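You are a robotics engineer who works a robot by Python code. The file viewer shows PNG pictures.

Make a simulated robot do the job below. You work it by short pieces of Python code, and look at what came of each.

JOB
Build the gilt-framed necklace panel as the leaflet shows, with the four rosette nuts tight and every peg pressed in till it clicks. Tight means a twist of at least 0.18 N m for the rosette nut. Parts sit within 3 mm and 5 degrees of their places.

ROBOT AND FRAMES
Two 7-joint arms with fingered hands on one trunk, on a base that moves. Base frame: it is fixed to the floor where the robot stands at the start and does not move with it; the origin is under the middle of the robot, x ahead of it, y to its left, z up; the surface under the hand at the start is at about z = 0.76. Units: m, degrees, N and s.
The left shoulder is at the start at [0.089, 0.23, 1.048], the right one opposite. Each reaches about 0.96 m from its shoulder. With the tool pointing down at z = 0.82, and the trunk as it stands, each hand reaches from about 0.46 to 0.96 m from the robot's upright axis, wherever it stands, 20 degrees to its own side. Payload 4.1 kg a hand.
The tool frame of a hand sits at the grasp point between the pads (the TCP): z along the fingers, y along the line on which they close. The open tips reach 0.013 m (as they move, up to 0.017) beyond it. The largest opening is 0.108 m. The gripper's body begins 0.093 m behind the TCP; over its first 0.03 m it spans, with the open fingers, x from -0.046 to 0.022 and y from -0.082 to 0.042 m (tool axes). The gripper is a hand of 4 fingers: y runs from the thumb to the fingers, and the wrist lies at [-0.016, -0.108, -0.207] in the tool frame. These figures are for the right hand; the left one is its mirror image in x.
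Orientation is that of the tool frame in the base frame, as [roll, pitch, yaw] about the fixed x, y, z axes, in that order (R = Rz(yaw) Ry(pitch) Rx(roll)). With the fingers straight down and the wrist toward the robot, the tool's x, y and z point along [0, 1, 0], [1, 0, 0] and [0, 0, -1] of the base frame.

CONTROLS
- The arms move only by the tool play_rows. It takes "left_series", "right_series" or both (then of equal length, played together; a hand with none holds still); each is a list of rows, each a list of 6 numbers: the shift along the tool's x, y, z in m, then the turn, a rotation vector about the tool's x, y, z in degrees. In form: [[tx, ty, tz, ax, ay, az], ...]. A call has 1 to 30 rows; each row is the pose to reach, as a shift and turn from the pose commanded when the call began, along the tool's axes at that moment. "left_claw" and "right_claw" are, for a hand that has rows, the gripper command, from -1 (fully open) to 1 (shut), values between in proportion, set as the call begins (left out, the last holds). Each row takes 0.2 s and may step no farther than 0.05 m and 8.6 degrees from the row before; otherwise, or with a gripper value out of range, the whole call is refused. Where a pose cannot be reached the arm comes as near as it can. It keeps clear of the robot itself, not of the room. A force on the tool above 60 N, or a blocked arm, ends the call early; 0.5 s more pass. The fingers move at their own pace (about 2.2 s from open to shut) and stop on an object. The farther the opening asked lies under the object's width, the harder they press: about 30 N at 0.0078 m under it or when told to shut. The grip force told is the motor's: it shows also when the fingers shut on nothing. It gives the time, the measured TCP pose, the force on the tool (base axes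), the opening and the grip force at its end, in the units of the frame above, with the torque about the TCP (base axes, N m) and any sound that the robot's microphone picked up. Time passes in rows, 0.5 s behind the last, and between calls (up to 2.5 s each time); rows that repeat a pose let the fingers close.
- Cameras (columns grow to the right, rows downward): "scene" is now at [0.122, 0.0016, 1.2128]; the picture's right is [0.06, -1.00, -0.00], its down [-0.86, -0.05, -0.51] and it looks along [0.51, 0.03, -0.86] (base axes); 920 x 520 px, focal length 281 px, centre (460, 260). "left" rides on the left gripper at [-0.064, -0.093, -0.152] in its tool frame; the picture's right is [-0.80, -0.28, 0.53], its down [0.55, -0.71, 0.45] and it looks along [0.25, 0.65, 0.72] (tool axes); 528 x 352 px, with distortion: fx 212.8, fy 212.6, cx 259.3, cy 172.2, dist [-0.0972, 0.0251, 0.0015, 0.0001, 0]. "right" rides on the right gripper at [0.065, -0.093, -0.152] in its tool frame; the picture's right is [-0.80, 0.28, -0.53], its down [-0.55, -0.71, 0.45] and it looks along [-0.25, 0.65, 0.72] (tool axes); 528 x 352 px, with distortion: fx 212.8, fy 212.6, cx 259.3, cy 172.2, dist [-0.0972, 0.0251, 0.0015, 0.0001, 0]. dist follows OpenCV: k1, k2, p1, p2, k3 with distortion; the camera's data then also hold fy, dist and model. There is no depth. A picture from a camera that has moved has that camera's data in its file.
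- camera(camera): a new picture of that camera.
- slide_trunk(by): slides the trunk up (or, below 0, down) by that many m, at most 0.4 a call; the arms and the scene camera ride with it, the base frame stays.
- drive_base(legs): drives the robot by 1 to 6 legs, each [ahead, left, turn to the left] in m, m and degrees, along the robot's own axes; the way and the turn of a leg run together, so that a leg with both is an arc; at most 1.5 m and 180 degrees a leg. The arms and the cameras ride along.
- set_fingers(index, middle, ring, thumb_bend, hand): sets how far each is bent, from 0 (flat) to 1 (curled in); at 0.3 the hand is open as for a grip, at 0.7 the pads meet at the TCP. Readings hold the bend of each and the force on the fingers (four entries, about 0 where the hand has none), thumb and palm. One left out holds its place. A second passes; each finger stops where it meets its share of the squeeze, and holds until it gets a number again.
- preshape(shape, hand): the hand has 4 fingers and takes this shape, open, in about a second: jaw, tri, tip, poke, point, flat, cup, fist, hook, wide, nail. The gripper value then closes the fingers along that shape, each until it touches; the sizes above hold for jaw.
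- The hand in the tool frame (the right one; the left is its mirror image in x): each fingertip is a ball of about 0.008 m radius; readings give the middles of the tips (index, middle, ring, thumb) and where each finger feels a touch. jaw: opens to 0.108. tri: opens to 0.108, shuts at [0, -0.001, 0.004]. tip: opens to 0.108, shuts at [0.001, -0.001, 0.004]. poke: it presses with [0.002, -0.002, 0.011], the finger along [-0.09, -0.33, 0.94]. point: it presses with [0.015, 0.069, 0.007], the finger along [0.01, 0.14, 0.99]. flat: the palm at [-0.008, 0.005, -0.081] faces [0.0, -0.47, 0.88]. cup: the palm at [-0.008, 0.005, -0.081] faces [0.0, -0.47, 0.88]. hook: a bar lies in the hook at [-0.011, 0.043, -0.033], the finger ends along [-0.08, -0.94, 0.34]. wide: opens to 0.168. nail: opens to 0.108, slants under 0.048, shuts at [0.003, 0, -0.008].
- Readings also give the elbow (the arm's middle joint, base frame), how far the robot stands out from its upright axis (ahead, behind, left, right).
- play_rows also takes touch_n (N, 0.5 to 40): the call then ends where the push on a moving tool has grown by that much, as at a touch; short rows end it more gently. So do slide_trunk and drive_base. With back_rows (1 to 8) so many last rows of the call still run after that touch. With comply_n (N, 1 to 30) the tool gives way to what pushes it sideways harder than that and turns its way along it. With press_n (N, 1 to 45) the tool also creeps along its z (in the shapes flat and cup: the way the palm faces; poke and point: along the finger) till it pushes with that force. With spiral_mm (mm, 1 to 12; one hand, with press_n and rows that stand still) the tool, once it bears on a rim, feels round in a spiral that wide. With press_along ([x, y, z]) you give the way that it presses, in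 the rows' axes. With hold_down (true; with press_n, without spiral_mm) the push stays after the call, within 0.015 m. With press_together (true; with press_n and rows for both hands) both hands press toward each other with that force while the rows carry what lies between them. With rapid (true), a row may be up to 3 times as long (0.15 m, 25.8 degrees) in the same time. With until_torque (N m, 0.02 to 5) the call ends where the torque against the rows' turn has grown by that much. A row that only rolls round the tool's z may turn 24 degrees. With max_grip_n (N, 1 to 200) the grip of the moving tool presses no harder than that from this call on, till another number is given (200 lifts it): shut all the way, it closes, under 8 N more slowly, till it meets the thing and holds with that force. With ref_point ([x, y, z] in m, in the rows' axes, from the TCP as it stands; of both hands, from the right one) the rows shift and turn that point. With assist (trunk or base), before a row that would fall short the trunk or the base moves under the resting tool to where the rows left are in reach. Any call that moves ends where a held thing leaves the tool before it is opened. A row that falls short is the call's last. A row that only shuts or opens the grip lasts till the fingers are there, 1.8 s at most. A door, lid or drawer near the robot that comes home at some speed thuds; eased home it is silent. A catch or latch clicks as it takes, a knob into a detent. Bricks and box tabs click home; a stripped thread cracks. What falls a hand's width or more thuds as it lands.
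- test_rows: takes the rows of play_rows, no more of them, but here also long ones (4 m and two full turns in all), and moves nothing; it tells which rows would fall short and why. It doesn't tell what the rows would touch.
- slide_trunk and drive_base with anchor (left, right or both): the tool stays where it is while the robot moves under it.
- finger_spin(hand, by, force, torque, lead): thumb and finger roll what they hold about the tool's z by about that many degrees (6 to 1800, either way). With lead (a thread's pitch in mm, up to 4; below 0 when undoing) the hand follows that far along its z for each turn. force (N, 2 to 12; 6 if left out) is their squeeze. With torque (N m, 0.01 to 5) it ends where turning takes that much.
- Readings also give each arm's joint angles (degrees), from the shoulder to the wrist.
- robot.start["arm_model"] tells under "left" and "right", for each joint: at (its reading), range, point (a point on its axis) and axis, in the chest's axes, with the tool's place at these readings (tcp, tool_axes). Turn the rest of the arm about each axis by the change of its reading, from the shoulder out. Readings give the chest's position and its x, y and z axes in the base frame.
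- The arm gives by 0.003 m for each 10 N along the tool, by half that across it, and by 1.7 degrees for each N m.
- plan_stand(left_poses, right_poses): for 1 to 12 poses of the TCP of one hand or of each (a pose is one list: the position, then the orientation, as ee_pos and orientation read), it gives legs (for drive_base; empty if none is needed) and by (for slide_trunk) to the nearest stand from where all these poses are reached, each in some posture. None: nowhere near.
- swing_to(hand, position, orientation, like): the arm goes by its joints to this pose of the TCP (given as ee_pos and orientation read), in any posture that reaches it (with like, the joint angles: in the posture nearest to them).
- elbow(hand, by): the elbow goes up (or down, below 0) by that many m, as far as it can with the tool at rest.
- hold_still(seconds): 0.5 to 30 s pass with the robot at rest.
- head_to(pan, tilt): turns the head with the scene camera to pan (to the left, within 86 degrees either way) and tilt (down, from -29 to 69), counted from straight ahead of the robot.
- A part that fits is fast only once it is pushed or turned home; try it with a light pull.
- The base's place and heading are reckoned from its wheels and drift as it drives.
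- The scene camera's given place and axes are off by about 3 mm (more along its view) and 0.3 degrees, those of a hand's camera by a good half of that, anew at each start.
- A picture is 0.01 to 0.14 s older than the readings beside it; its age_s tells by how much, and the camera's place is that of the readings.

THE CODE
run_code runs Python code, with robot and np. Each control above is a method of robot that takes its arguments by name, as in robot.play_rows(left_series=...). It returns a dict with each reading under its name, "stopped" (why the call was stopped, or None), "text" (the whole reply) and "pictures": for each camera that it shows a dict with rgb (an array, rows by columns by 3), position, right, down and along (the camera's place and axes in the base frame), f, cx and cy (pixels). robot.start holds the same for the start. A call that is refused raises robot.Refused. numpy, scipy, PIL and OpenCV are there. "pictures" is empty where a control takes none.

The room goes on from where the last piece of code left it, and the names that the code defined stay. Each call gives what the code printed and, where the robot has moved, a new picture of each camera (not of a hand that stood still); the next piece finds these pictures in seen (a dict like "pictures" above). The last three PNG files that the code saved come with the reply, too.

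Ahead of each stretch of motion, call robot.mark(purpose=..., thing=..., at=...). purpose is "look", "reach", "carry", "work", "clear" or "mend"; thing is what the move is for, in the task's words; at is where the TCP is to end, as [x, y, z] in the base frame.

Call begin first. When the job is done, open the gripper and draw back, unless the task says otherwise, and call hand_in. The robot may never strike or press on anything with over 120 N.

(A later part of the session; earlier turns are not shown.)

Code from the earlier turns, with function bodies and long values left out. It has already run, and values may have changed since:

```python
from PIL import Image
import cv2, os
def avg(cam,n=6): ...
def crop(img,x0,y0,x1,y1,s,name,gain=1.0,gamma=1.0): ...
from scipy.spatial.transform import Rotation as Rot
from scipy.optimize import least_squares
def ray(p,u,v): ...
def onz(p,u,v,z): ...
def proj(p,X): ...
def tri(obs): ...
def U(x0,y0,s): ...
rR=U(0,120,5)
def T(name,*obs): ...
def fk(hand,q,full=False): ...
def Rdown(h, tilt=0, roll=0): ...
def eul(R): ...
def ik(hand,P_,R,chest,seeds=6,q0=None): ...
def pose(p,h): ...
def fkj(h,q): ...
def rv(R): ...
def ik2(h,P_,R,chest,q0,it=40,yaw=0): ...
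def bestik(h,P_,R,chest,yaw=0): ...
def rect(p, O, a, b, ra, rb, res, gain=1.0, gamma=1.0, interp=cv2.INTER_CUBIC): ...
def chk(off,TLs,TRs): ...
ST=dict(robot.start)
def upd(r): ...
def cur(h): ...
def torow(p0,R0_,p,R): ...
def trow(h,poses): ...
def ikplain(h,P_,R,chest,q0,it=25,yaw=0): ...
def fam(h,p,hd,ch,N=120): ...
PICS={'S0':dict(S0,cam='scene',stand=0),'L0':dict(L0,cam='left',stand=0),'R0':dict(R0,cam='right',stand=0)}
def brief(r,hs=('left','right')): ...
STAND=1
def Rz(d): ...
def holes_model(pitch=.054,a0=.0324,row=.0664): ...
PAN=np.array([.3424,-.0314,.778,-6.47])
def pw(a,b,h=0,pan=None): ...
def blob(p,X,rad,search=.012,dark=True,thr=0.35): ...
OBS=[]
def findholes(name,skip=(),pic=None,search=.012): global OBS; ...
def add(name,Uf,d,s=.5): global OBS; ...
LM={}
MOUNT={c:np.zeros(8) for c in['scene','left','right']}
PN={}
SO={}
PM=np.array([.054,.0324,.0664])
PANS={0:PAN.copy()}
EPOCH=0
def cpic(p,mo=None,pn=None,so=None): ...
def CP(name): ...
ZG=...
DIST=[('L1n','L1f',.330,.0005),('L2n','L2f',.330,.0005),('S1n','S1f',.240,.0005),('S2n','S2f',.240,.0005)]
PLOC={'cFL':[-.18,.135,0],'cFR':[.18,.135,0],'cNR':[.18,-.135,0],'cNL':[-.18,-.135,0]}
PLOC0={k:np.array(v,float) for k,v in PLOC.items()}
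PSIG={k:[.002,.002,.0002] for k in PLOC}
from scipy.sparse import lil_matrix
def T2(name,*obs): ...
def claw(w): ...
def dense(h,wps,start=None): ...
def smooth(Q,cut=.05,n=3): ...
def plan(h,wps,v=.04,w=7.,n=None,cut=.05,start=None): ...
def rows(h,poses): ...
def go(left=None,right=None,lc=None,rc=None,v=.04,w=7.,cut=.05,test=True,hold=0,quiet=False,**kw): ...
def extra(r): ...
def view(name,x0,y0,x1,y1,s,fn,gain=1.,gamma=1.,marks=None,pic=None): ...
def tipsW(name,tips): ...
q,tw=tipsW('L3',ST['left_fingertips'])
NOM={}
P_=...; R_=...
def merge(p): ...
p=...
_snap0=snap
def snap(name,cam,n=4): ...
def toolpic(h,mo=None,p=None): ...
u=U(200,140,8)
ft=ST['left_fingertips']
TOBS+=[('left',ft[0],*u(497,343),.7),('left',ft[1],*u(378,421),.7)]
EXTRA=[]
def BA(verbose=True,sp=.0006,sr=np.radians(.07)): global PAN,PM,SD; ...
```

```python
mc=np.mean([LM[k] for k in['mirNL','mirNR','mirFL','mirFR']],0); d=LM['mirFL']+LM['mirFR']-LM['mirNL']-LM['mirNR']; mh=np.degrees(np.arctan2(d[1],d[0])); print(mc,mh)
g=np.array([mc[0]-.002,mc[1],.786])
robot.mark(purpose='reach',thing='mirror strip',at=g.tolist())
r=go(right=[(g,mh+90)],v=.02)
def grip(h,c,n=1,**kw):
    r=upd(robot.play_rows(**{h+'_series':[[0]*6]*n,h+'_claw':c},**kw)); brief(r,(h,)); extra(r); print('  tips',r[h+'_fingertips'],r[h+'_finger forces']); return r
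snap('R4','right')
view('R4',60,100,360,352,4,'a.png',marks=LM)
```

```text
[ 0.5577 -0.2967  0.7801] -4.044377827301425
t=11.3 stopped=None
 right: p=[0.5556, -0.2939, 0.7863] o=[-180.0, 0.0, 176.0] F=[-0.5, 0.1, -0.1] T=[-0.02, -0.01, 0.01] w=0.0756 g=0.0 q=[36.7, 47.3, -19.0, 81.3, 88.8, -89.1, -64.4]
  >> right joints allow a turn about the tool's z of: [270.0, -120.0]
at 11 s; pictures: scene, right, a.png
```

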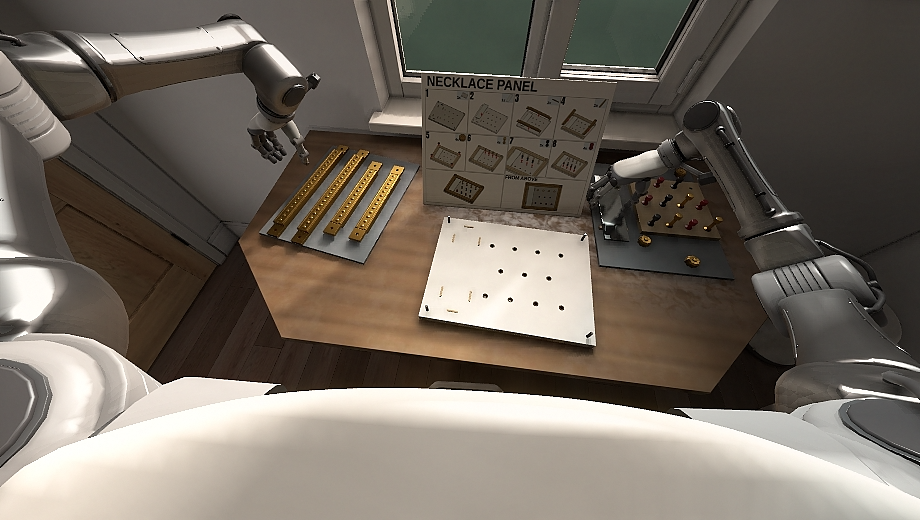

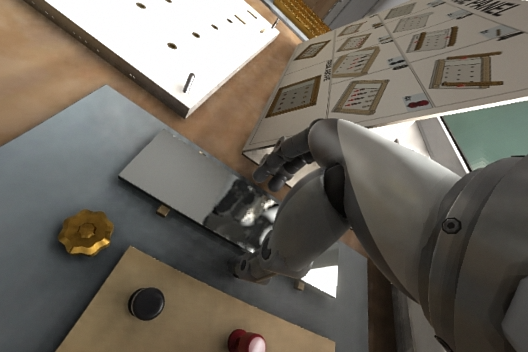

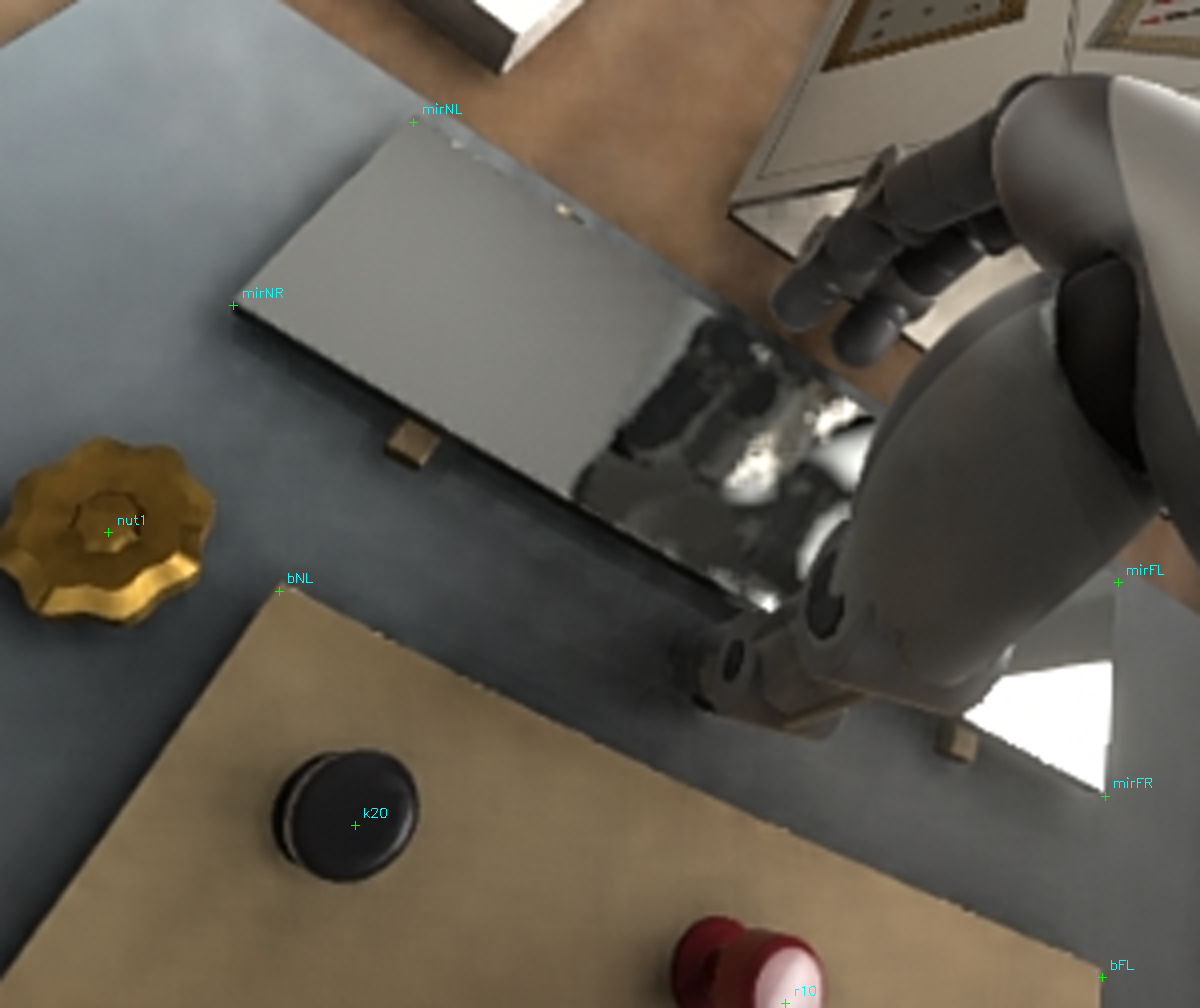

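```python
findholes('R4')
add('R4',U(60,100,4),dict(mirNR=(232,301),mirFR=(1105,793),mirFL=(1117,580),mirNL=(416,114),nut1=(106,525),bNL=(283,581),bFL=(1103,970),k20=(356,815),cFR=(516,37)),.4)
BA()
def TCP(name):
    p=PICS[name]; P_,R_=p['tcp']; pn=PN.get(name,np.zeros(6)); return P_+pn[:3],cv2.Rodrigues(pn[3:])[0]@R_
P_,R_=TCP('R4'); print(P_)
for k in['mirNL','mirNR','mirFL','mirFR']: print(k,R_.T@(LM[k]-P_))
```

```text
R4 ['h3', 'h4']
rms 0.47 PAN [ 0.3423 -0.0268  0.7803 -6.6616] [0.0005 0.0009 0.0009 0.0776] PM [54.0308 32.5809 66.086 ]
scene [-2.3  0.  -1.5] [ 0.07 -0.29  0.22] [-0.24 -0.15] sd [1.2 1.2 1. ]
left [-1.  -1.1  0.1] [-0.01  0.04 -0.15] [-0.38 -0.33] sd [0.6 0.6 1.1]
right [-0.2 -0.4 -2.5] [-0.05  0.02 -0.03] [-0.33 -0.39] sd [0.6 0.6 1. ]
[ 0.5554 -0.2951  0.7859]
mirNL [0.1081 0.0273 0.0052]
mirNR [ 0.1085 -0.0298  0.0053]
mirFL [-0.112   0.0269  0.0053]
mirFR [-0.1124 -0.0304  0.0052]
at 11 s; pictures: none, as the robot has not moved
```

```python
r=grip('right',1.0,n=5,max_grip_n=10)
```

```text
t=13.6 stopped=None
 right: p=[0.557, -0.2948, 0.7852] o=[-179.9, 0.1, 176.0] F=[1.0, 0.6, -0.3] T=[0.0, -0.01, -0.01] w=0.0531 g=9.8 q=[36.7, 47.4, -19.0, 81.5, 88.7, -89.1, -64.4]
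  >> right joints allow a turn about the tool's z of: [270.0, -120.0]
  tips [[0.0088, 0.0338, 0.0032], [-0.0104, 0.0339, 0.0033], [-0.027, -0.0063, -0.0699], [-0.0033, -0.0367, 0.0032]] [4.2, 5.1, 0.1, 0.0, 9.1, 0.1]
at 14 s; pictures: scene, right
```

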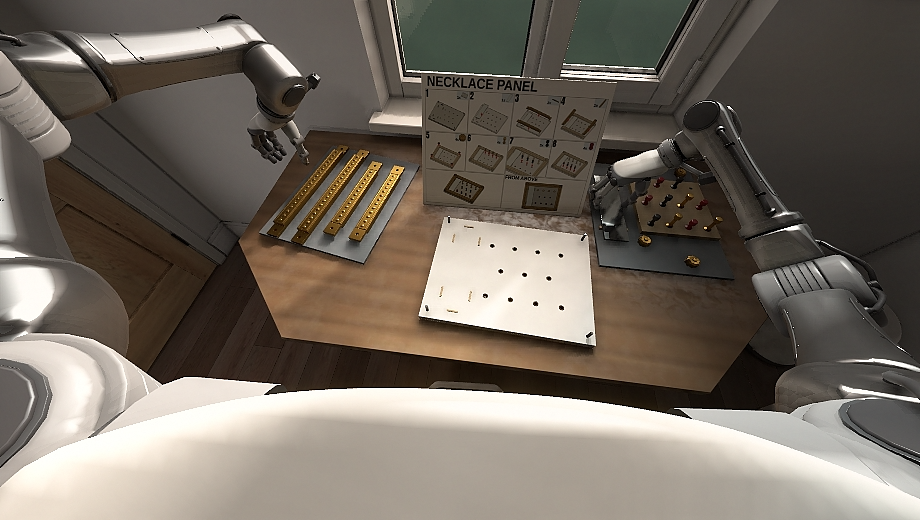

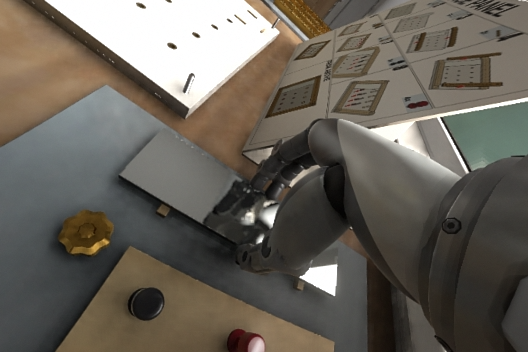

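```python
tgt=pw(-.1125,0,0); print(tgt)
robot.mark(purpose='carry',thing='mirror strip',at=[tgt[0],tgt[1],.79])
hd=PAN[3]+90
r=go(right=[([.555,-.297,.835],86),([.39,-.295,.84],85),([.35,-.05,.835],hd),([tgt[0]-.002,tgt[1]+.0015,.83],hd),([tgt[0]-.002,tgt[1]+.0015,.808],hd)],v=.035,cut=.04)
print(r['right_fingertips'],r['right_finger forces'])
snap('R5','right');snap('S5','scene')
view('R5',60,100,360,352,4,'a.png')
view('S5',400,190,560,350,7,'b.png')
```

```text
[0.3554 0.085  0.7803]
t=15.5 stopped=stopped in row 7 (right hand): the held thing left the tool; the commanded pose is now the measured one
 right: p=[0.4342, -0.2886, 0.8408] o=[-179.9, 0.4, 175.2] F=[-0.3, 1.0, 1.0] T=[0.01, 0.0, 0.01] w=0.0229 g=0.2 q=[19.6, 58.3, -8.7, 113.0, 95.0, -87.3, -48.5]
  >> right joints allow a turn about the tool's z of: [130.0, -150.0]
  >> stopped in row 7 (right hand): the held thing left the tool; the commanded pose is now the measured one
[[0.0102, 0.0189, 0.0034], [-0.0089, 0.0196, 0.0031], [-0.0275, -0.0077, -0.0599], [-0.0009, -0.0199, 0.0034]] [0.0, 0.0, 0.0, 0.0, 0.0, 0.0]
at 16 s; pictures: scene, right, a.png, b.png
```

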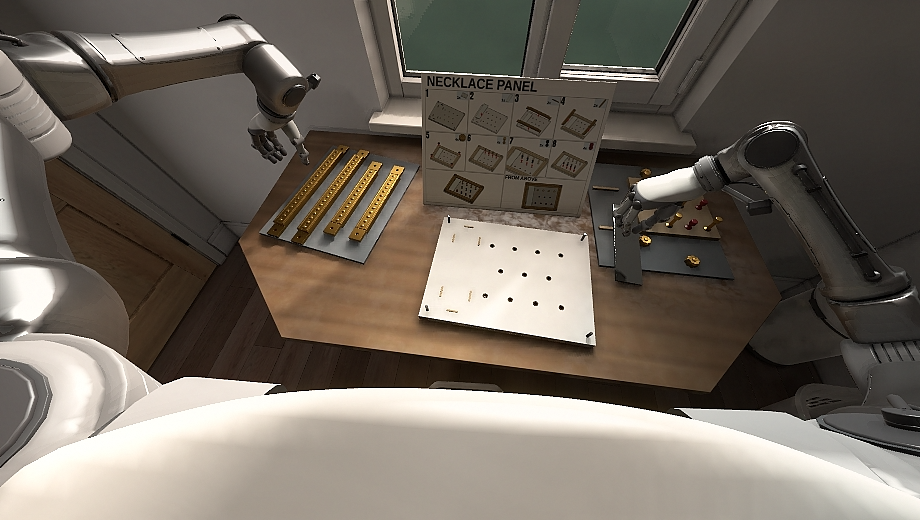

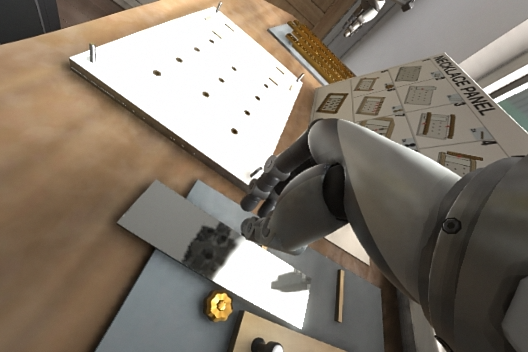

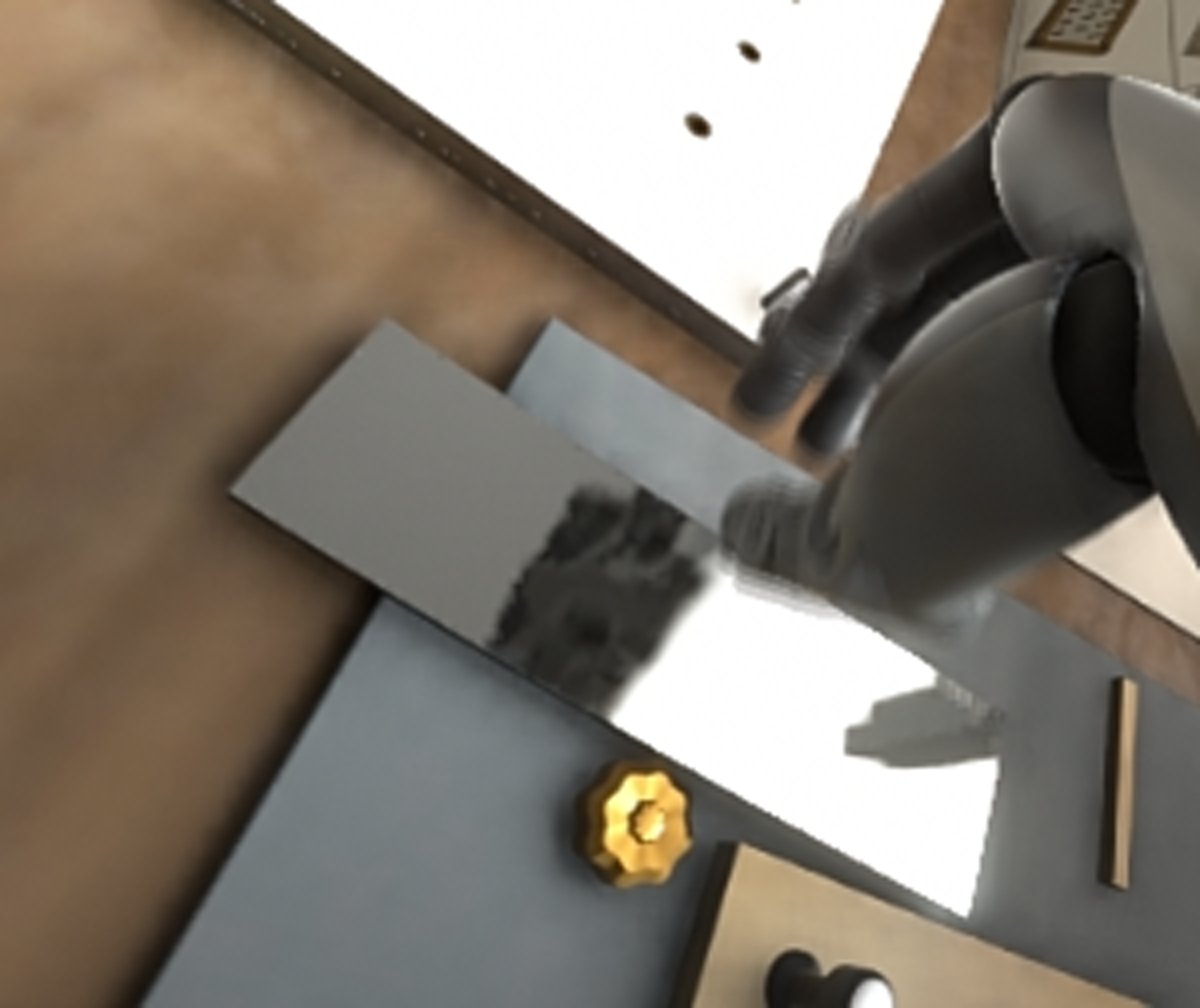

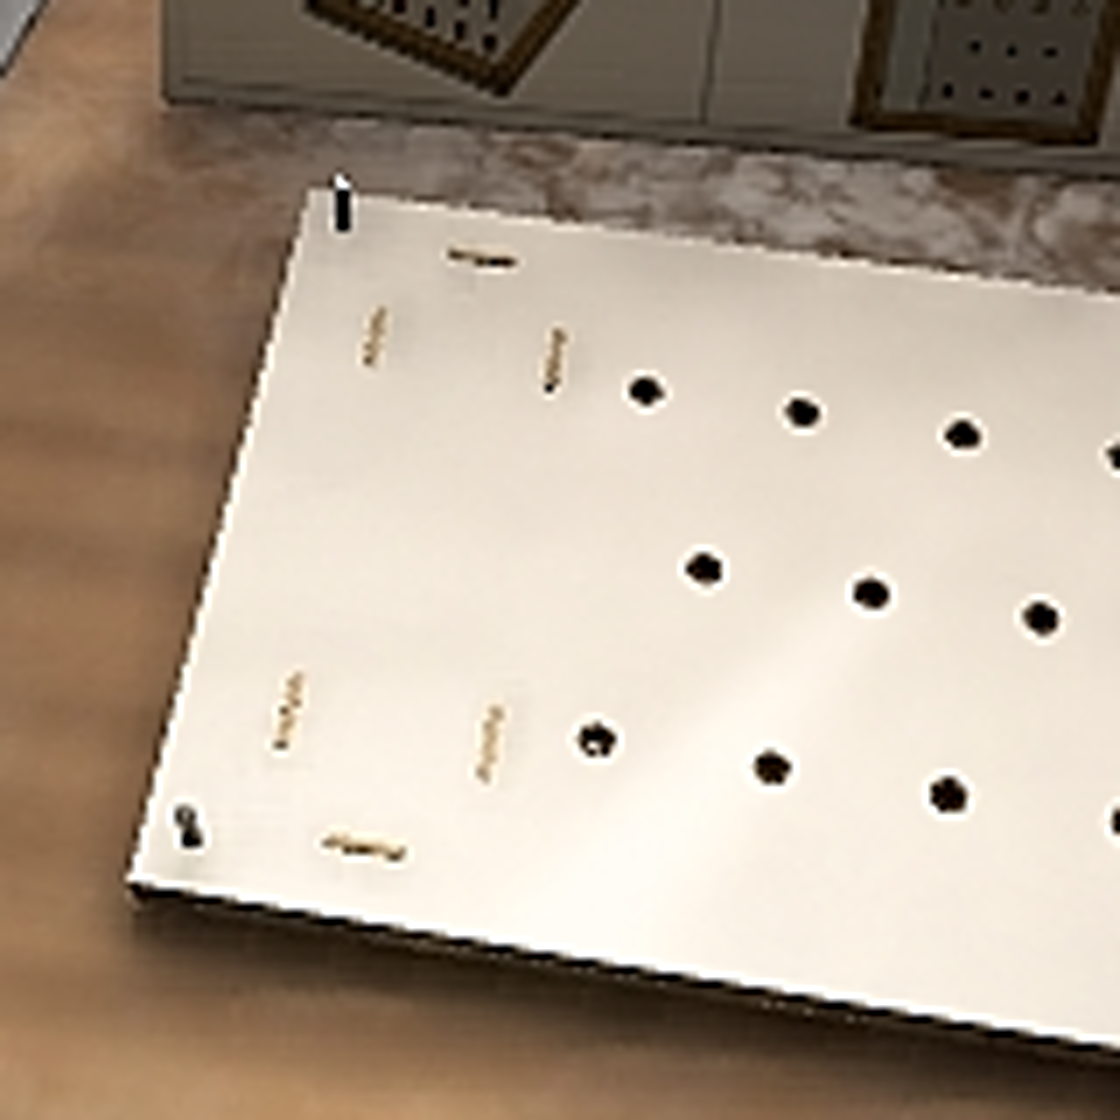

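```python
r=robot.camera(camera='right'); upd(r); brief(r,('right',)); print(r['right_fingertips'])
snap('R6','right');snap('S6','scene'); findholes('R6'); findholes('S6')
view('R6',100,165,360,352,5,'a.png',marks=LM)
view('S6',585,175,705,300,9,'b.png',1.5,marks=LM)
```

```text
Traceback (most recent call last):
  File "code29", line 2, in <module>
    r=robot.camera(camera='right'); upd(r); brief(r,('right',)); print(r['right_fingertips'])
                                            ~~~~~^^^^^^^^^^^^^^
  File "code16", line 11, in brief
    s+=f"\n {h}: p={r[h+'_ee_pos']} o={r[h+'_orientation']} F={r[h+'_contact_force']} T={r[h+'_wrist_torque']} w={r[h+'_width']} g={r[h+'_finger_force']} q={r[h+'_joint angles']}"
                    ~^^^^^^^^^^^^^
KeyError: 'right_ee_pos'
at 16 s; pictures: none, as the robot has not moved
```

```python
print(r.keys())
snap('R6','right');snap('S6','scene'); findholes('R6'); findholes('S6')
view('R6',100,165,360,352,5,'a.png',marks=LM)
view('S6',585,175,705,300,9,'b.png',1.5,marks=LM)
```

```text
dict_keys(['stopped', 'text', 'taken', 'pictures'])
R6 ['h1', 'h2', 'h3', 'n3', 'h4', 'n4', 'm3']
S6 ['h1', 'n1', 'h2', 'n2', 'h3', 'n3', 'h4', 'n4', 'm1', 'm2', 'm3']
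at 16 s; pictures: a.png, b.png
```

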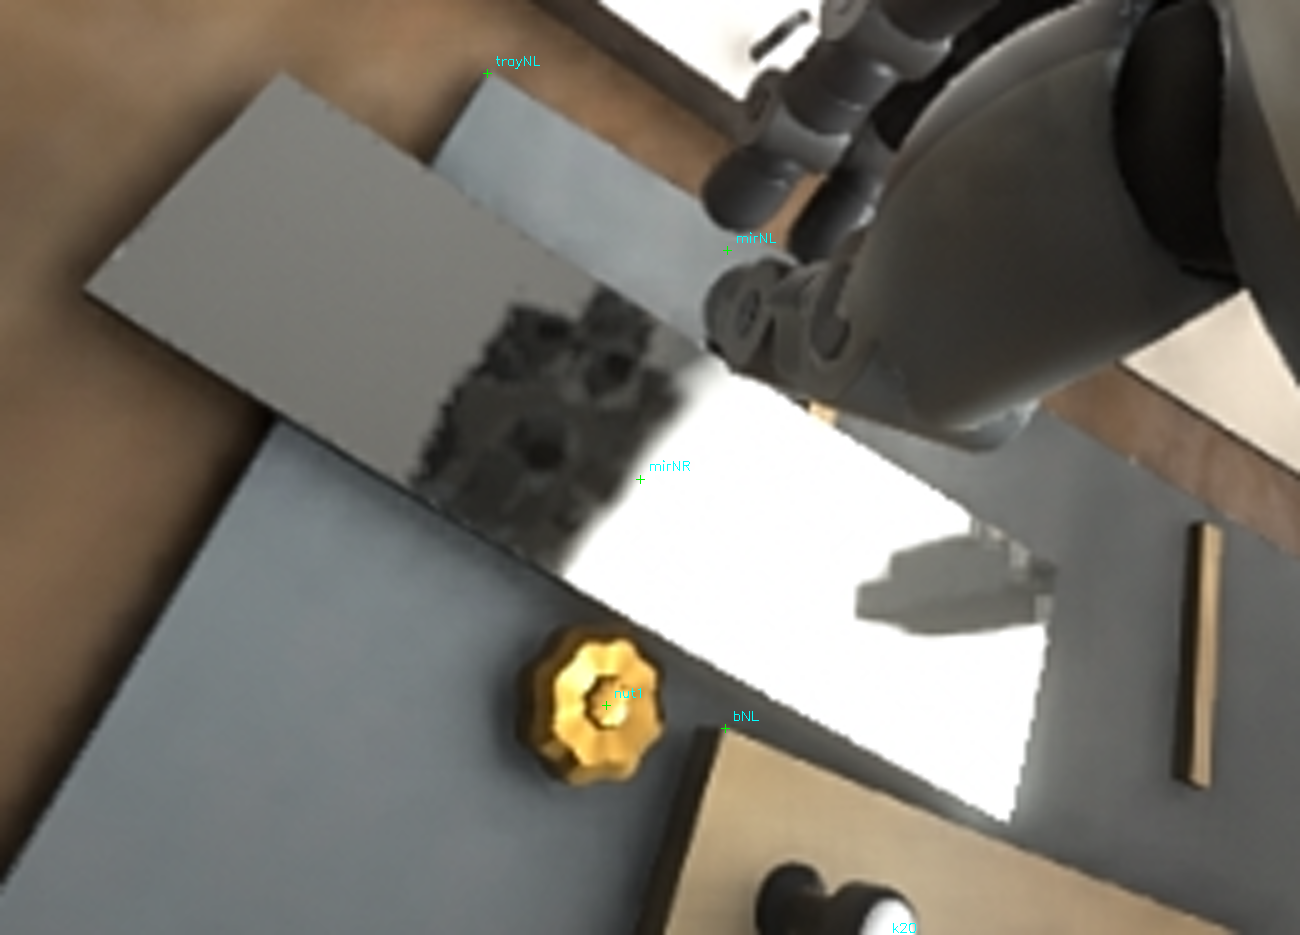

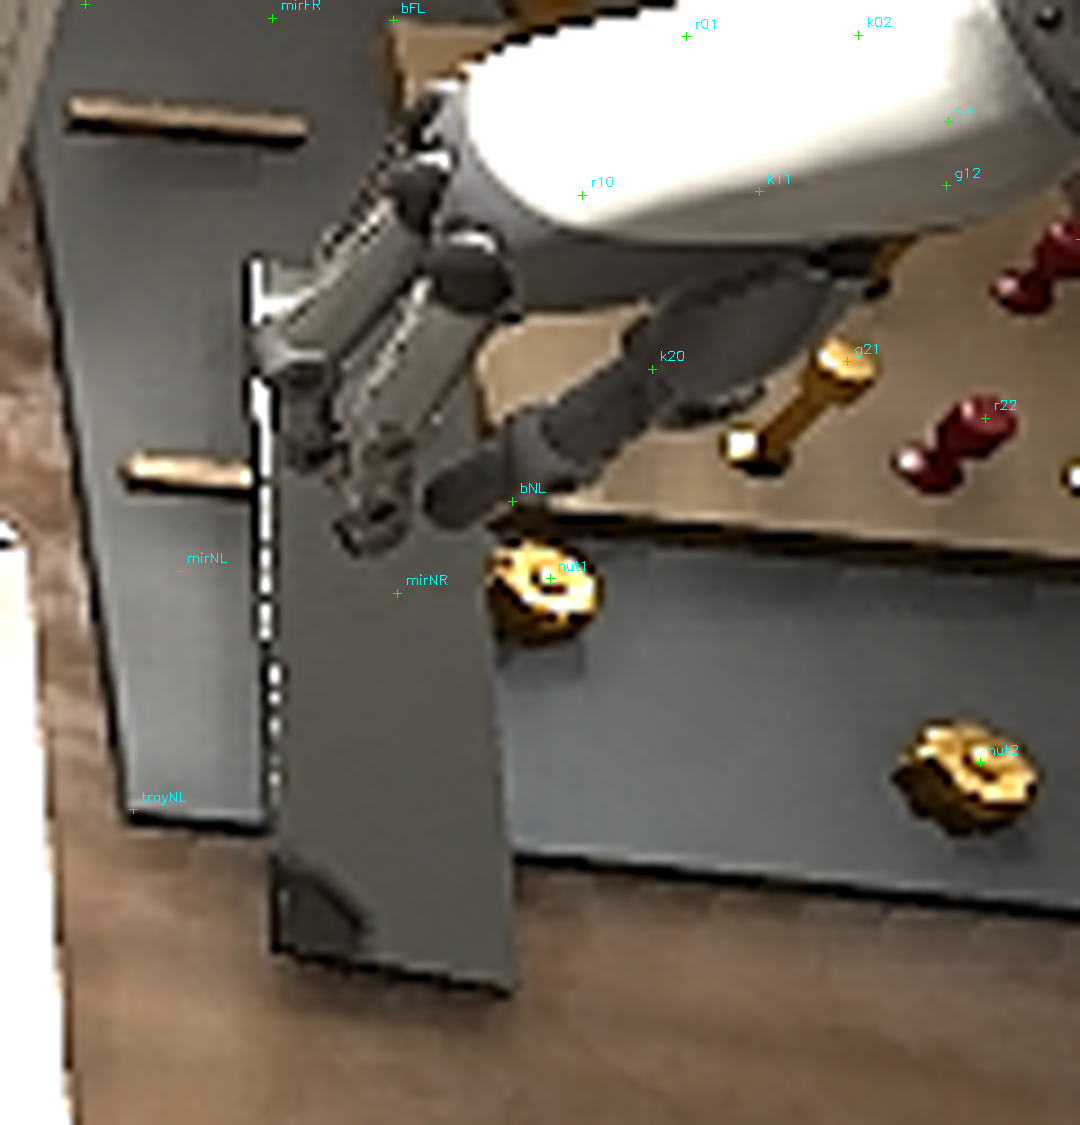

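```python
u=U(100,165,5); us=U(585,175,9)
add('R6',u,dict(trayNL=(489,72),nut1=(608,702),bNL=(727,729)),.4)
BA(False)
ML,MW=.2203,.057
MC={'NL':(-ML/2,MW/2,0),'NR':(-ML/2,-MW/2,0),'FL':(ML/2,MW/2,0),'FR':(ML/2,-MW/2,0)}
def fitpose(obs,x0,prior=None):
    def f(x):
        R=Rot.from_euler('xyz',x[3:],degrees=True).as_matrix()
        r=[(proj(p,x[:3]+R@np.array(X))-uv)/s for p,X,uv,s in obs]
        if prior is not None: r.append((x-x0)/prior)
        return np.concatenate(r)
    r=least_squares(f,x0,x_scale=[.001]*3+[.3]*3); sd=np.sqrt(np.diag(np.linalg.inv(r.jac.T@r.jac)))
    return r.x,sd,r.fun
a=CP('R6');b=CP('S6')
x,sd,e=fitpose([(a,MC['NL'],u(282,69),.3),(a,MC['NR'],u(84,288),.3),(a,MC['FR'],u(1009,824),.3),(a,MC['FL'],u(1058,570),.6),(b,MC['NL'],us(276,944),.5),(b,MC['NR'],us(516,987),.5),(b,MC['FL'],us(252,260),.6)],np.array([.43,-.31,.775,0,-4,-12.]))
print(x,sd,e.round(1)); MX=x; MR=Rot.from_euler('xyz',x[3:],degrees=True).as_matrix()
for k in MC: print(k,x[:3]+MR@MC[k])
for k in['nut1','bNL','trayNL','k20']: print(k,LM[k],MR.T@(LM[k]-x[:3]))
Image.fromarray(rect(a,[.44,-.31,.778],[0,-1,0],[1,0,0],(-.09,.11),(-.14,.13),.00025)).save('a.png')
print(tri([(a,*u(1206,524)),(b,*us(72,103))]),tri([(a,*u(1200,783)),(b,*us(303,123))]),tri([(b,*us(126,466)),(CP('R0'),*rR(408,480))]))
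```

```text
[ 0.4453 -0.3129  0.7788  1.0205 -3.6962 -9.0872] [0.0002 0.0002 0.0004 0.7729 0.2949 0.1085] [-0.3  1.5  0.1 -1.2 -0.6 -0.7  1.3  0.6  1.2 -0.5  0.3 -0.2  0.6 -0.3]
NL [ 0.3413 -0.2674  0.7722]
NR [ 0.3323 -0.3237  0.7712]
FL [ 0.5584 -0.3021  0.7864]
FR [ 0.5494 -0.3584  0.7854]
nut1 [ 0.4515 -0.3588  0.7814] [ 0.0135 -0.0443  0.0025]
bNL [ 0.4778 -0.3563  0.7811] [ 0.039  -0.0377  0.0005]
trayNL [ 0.3814 -0.2403  0.7674] [-0.0752  0.0615 -0.0077]
k20 [ 0.5005 -0.3829  0.8115] [ 0.0675 -0.0599  0.0295]
(array([ 0.6291, -0.267 ,  0.7745]), [array([1.1, 0.2]), array([-0.2,  0.6])]) (array([ 0.6251, -0.3363,  0.7749]), [array([0.4, 0.1]), array([-0.1,  0.2])]) (array([ 0.4906, -0.2574,  0.7732]), [array([-0., -0.]), array([-0. ,  0.1])])
at 16 s; pictures: a.png
```

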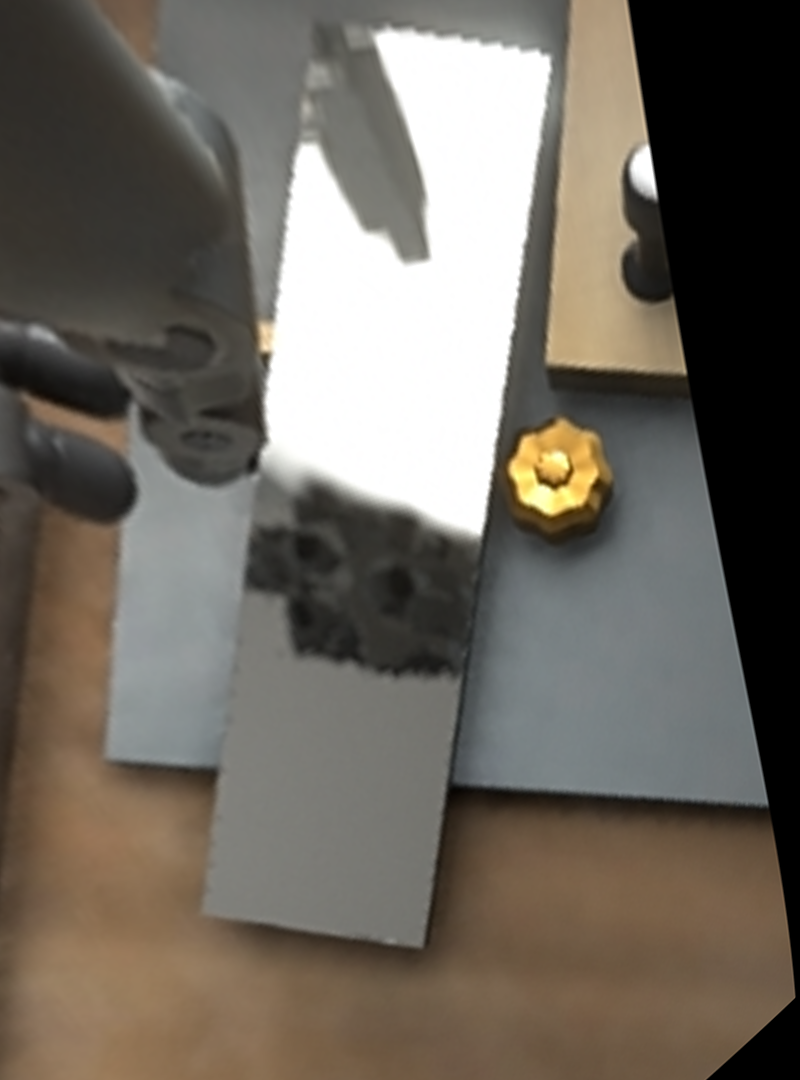

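```python
g=MX[:3]+Rz(MX[5])@[-.017,0,0]; hd=MX[5]+90; print(g)
robot.mark(purpose='mend',thing='mirror strip (pick it up again)',at=[g[0],g[1],.779])
r=go(right=[([g[0],g[1],.825],hd),([g[0],g[1],.797],hd)],rc=claw(.073),v=.011)
print(r['right_fingertips'])
snap('R7','right')
tp={k:cur('right')[0]+cur('right')[1]@np.array(t) for k,t in zip('imrt',r['right_fingertips'])}
for k in 'imt': print(k,MR.T@(tp[k]-MX[:3]))
view('R7',100,145,360,352,5,'a.png',marks={**{k:MX[:3]+MR@MC[k] for k in MC},'nut':LM['nut1']})
```

```text
[ 0.4286 -0.3102  0.7788]
t=18.0 stopped=None
 right: p=[0.4278, -0.3085, 0.7962] o=[-179.9, 0.1, 170.7] F=[0.9, -0.7, 0.4] T=[0.01, -0.02, -0.01] w=0.075 g=0.0 q=[14.5, 57.4, -8.5, 110.5, 91.5, -83.3, -50.9]
  >> right joints allow a turn about the tool's z of: [180.0, -160.0]
[[0.0104, 0.0437, 0.004], [-0.0094, 0.0439, 0.0049], [-0.0275, -0.0077, -0.0599], [-0.0054, -0.0451, 0.0031]]
i [-0.0273  0.0456  0.0143]
m [-0.0076  0.0457  0.0121]
t [-0.0118 -0.0433  0.0159]
at 18 s; pictures: scene, right, a.png
```

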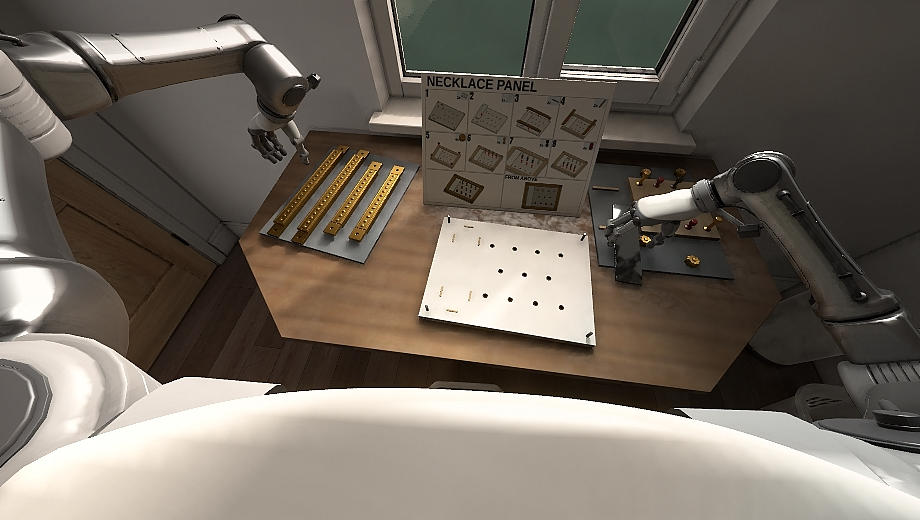

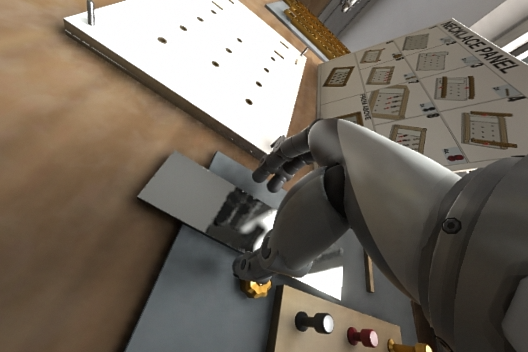

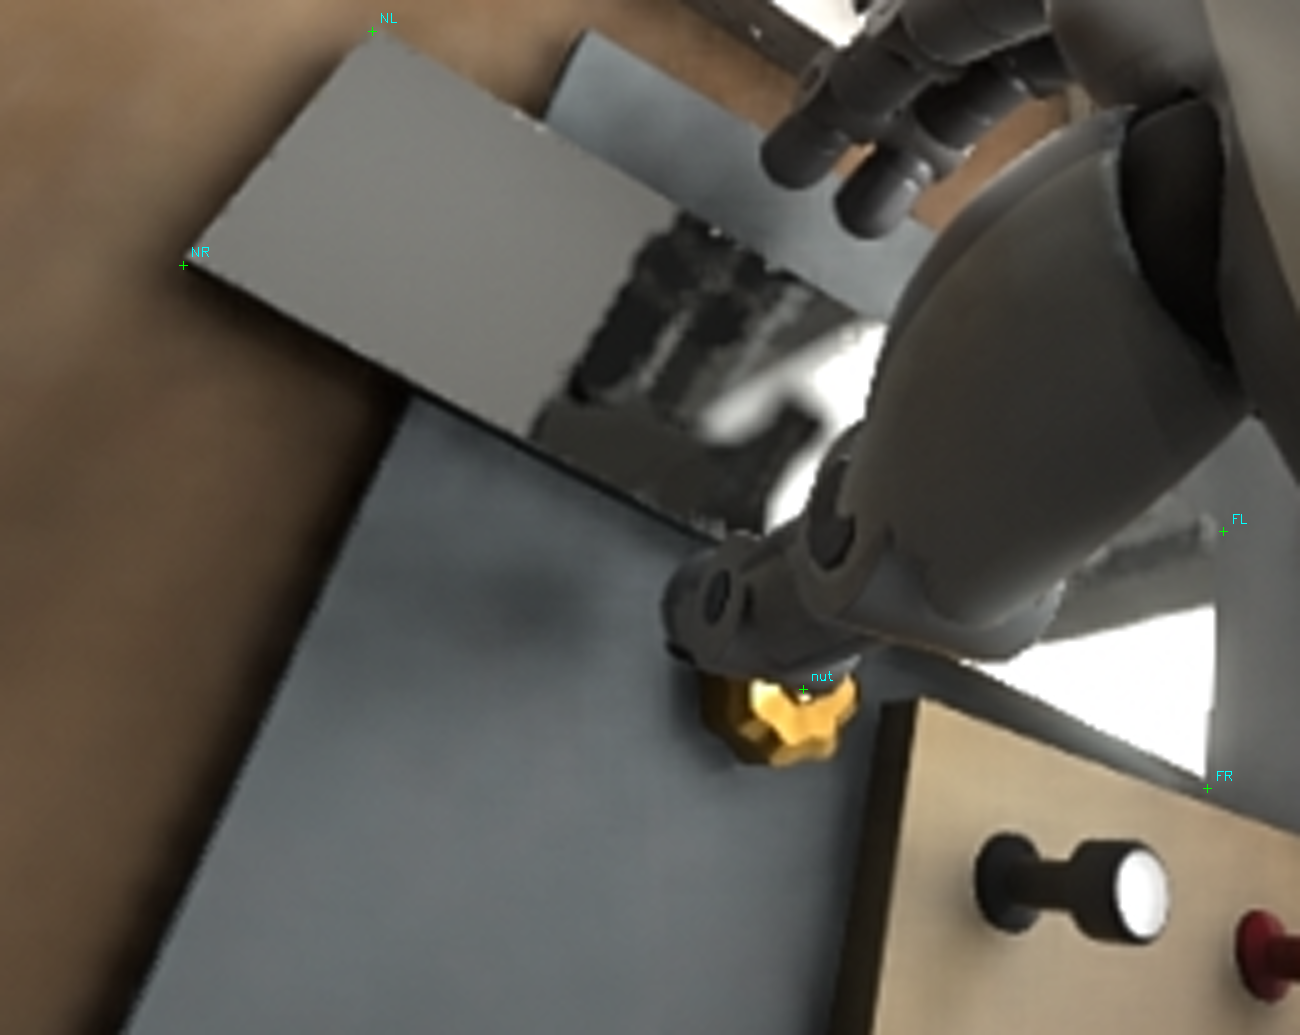

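```python
def rel(h,rws,c=None,quiet=False,**kw):
    a={h+'_series':[[float(v) for v in x] for x in rws]}
    if c is not None: a[h+'_claw']=c
    r=upd(robot.play_rows(**a,**kw))
    if not quiet: brief(r,(h,)); extra(r); print('  tips',r[h+'_fingertips'],r[h+'_finger forces'])
    return r
zs=[.004,.008,.011,.013,.0145,.016,.017,.018,.019,.020,.021,.022]
r=rel('right',[[.0015,-.0005,z,0,0,0] for z in zs],touch_n=2.5)
snap('R8','right')
view('R8',100,135,360,342,5,'a.png',marks={**{k:MX[:3]+MR@MC[k] for k in MC},'nut':LM['nut1']})
```

```text
t=20.5 stopped=stopped in row 10 (right hand): the force on the tool changed by as much as was asked; the commanded pose now lies on the row's line, as far along as the tool got
 right: p=[0.4273, -0.3116, 0.7811] o=[-180.0, 0.2, 170.7] F=[0.7, -0.5, 1.4] T=[0.07, 0.0, 0.0] w=0.0749 g=0.0 q=[13.6, 56.6, -9.3, 109.7, 90.4, -82.3, -52.4]
  >> right joints allow a turn about the tool's z of: [180.0, -160.0]
  >> stopped in row 10 (right hand): the force on the tool changed by as much as was asked; the commanded pose now lies on the row's line, as far along as the tool got
  tips [[0.0104, 0.0437, 0.004], [-0.0094, 0.0439, 0.0049], [-0.027, -0.0071, -0.0594], [-0.0054, -0.0451, 0.0031]] [0.0, 0.7, 0.1, 0.0, 0.1, 0.0]
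at 20 s; pictures: scene, right, a.png
```

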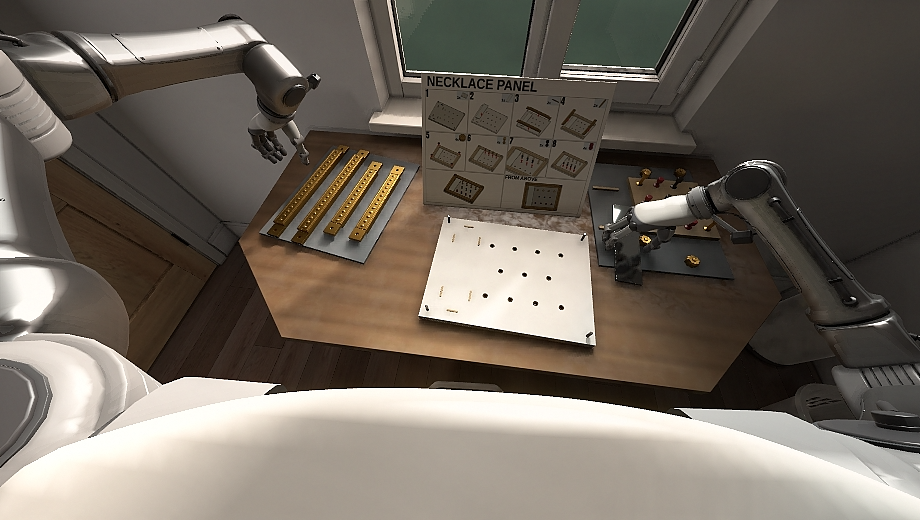

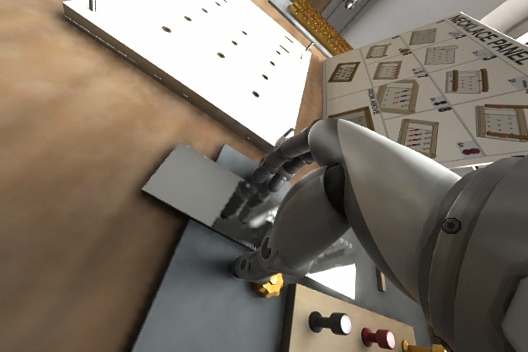

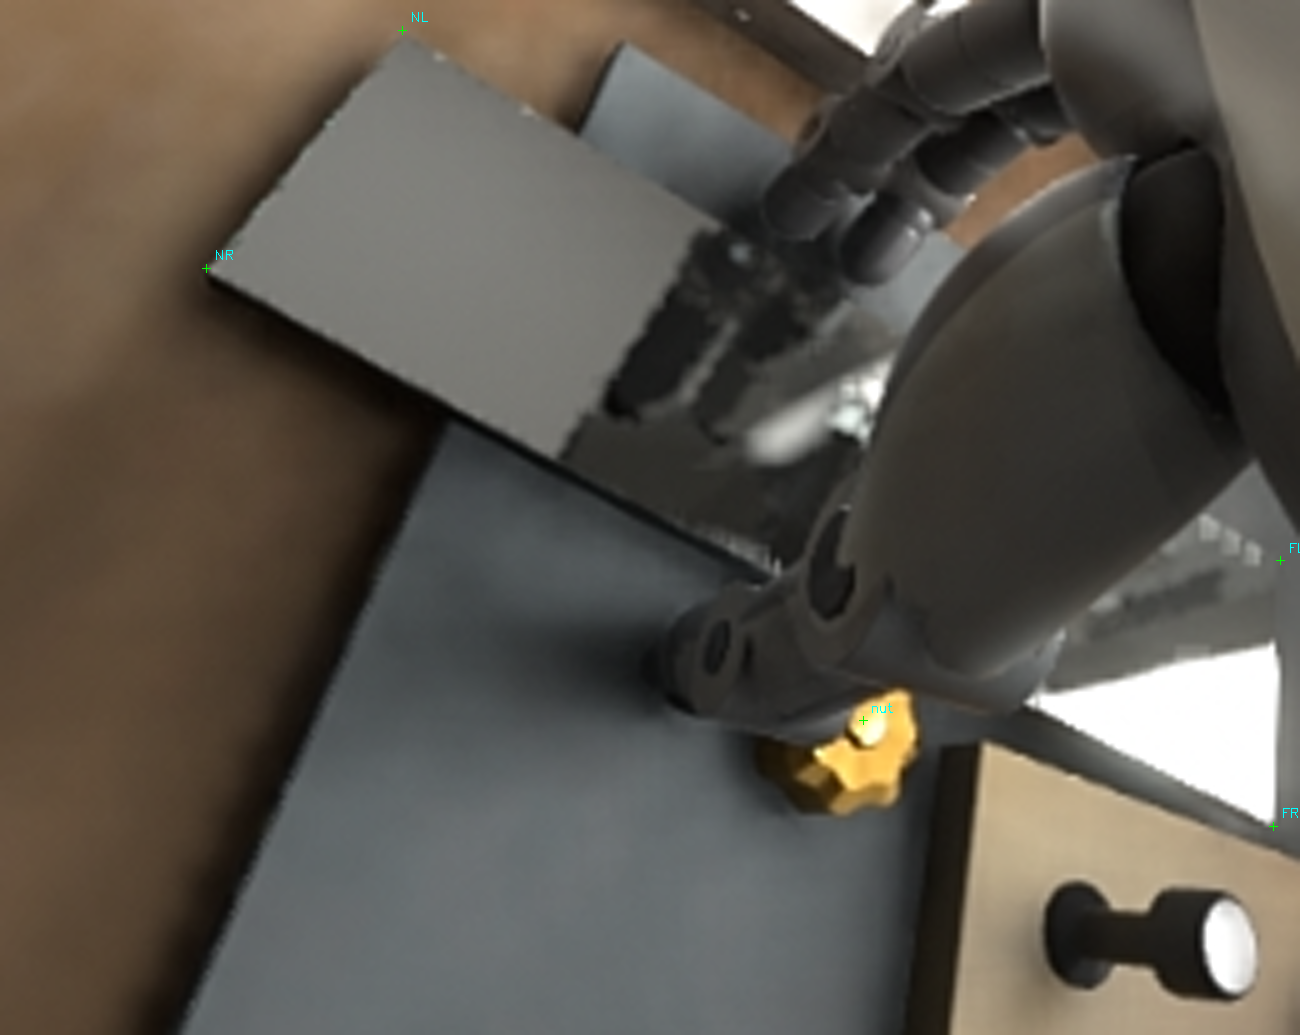

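```python
findholes('R7');findholes('R8')
add('R6',U(100,165,5),dict(qNL=(282,69),qNR=(84,288),qFR=(1009,824)),.3)
add('S6',U(585,175,9),dict(qNL=(276,944),qNR=(516,987)),.5)
add('R7',U(100,145,5),dict(qNL=(376,25),qNR=(187,258),qFR=(1204,778),trayNL=(590,31),bNL=(919,698)),.3)
add('R8',U(100,135,5),dict(qNL=(405,33),qNR=(207,271),qFR=(1273,824),trayNL=(628,42),bNL=(984,742)),.3)
DIST+=[('qNL','qNR',.057,.0005),('qNR','qFR',.2203,.0007)]
BA()
P_,R_=TCP('R8'); print(P_)
for k in['qNL','qNR','qFR','trayNL','bNL','mirNR','mirFR']: print(k,LM[k],R_.T@(LM[k]-P_),SD['l',k])
print(np.linalg.norm(LM['mirNR']-LM['mirFR']),np.linalg.norm(LM['qNR']-LM['qFR']))
# side face of the mirror, rectified
d=LM['qFR']-LM['qNR']; d/=np.linalg.norm(d)
a=rect(CP('R8'),LM['qNR'],d,[0,0,1],(-.01,.11),(-.02,.01),.0001,2.5)
d=LM['mirFR']-LM['mirNR']; d/=np.linalg.norm(d)
b=rect(CP('R4'),LM['mirNR'],d,[0,0,1],(-.01,.11),(-.02,.01),.0001,2.5)
for im in(a,b):
    for z in(0,.003,.005,.013): im[int((.01+z)/.0001),::10]=(0,255,0)
Image.fromarray(np.vstack([a,b])).save('a.png')
```

```text
R7 ['h1', 'h3', 'n3', 'h4', 'n4', 'm3']
R8 ['h1', 'h4', 'n4', 'm3']
rms 1.76 PAN [ 0.3425 -0.0262  0.7796 -6.68  ] [0.0004 0.0009 0.0008 0.0711] PM [54.0568 32.5963 66.0269]
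scene [-3.2 -0.3 -0.9] [ 0.05 -0.26  0.24] [-0.23 -0.26] sd [1.1 1.2 1. ]
left [-1.  -1.1  0.7] [-0.01  0.05 -0.11] [-0.41 -0.46] sd [0.6 0.6 1.1]
right [ 0.3 -1.2 -2.3] [-0.18 -0.08 -0.02] [-0.06 -0.53] sd [0.5 0.5 0.9]
[ 0.4261 -0.3106  0.7816]
qNL [ 0.3413 -0.2661  0.7713] [0.0909 0.0303 0.0099] [0.0005 0.0007 0.0011]
qNR [ 0.3321 -0.3228  0.7701] [ 0.0908 -0.0271  0.0113] [0.0005 0.0006 0.0013]
qFR [ 0.5491 -0.3575  0.7853] [-0.129  -0.0266 -0.0032] [0.0009 0.0006 0.0011]
trayNL [ 0.3816 -0.2397  0.7677] [0.0554 0.0628 0.0136] [0.0005 0.0006 0.0009]
bNL [ 0.4777 -0.3557  0.7804] [-0.0582 -0.0362  0.0015] [0.0005 0.0005 0.0009]
mirNR [ 0.445  -0.3166  0.7802] [-0.0196 -0.003   0.0015] [0.0005 0.0005 0.0009]
mirFR [ 0.6654 -0.3328  0.7803] [-0.2398  0.0165  0.0022] [0.0008 0.0006 0.001 ]
0.22102234663793055 0.2202933085610221
at 20 s; pictures: a.png
```

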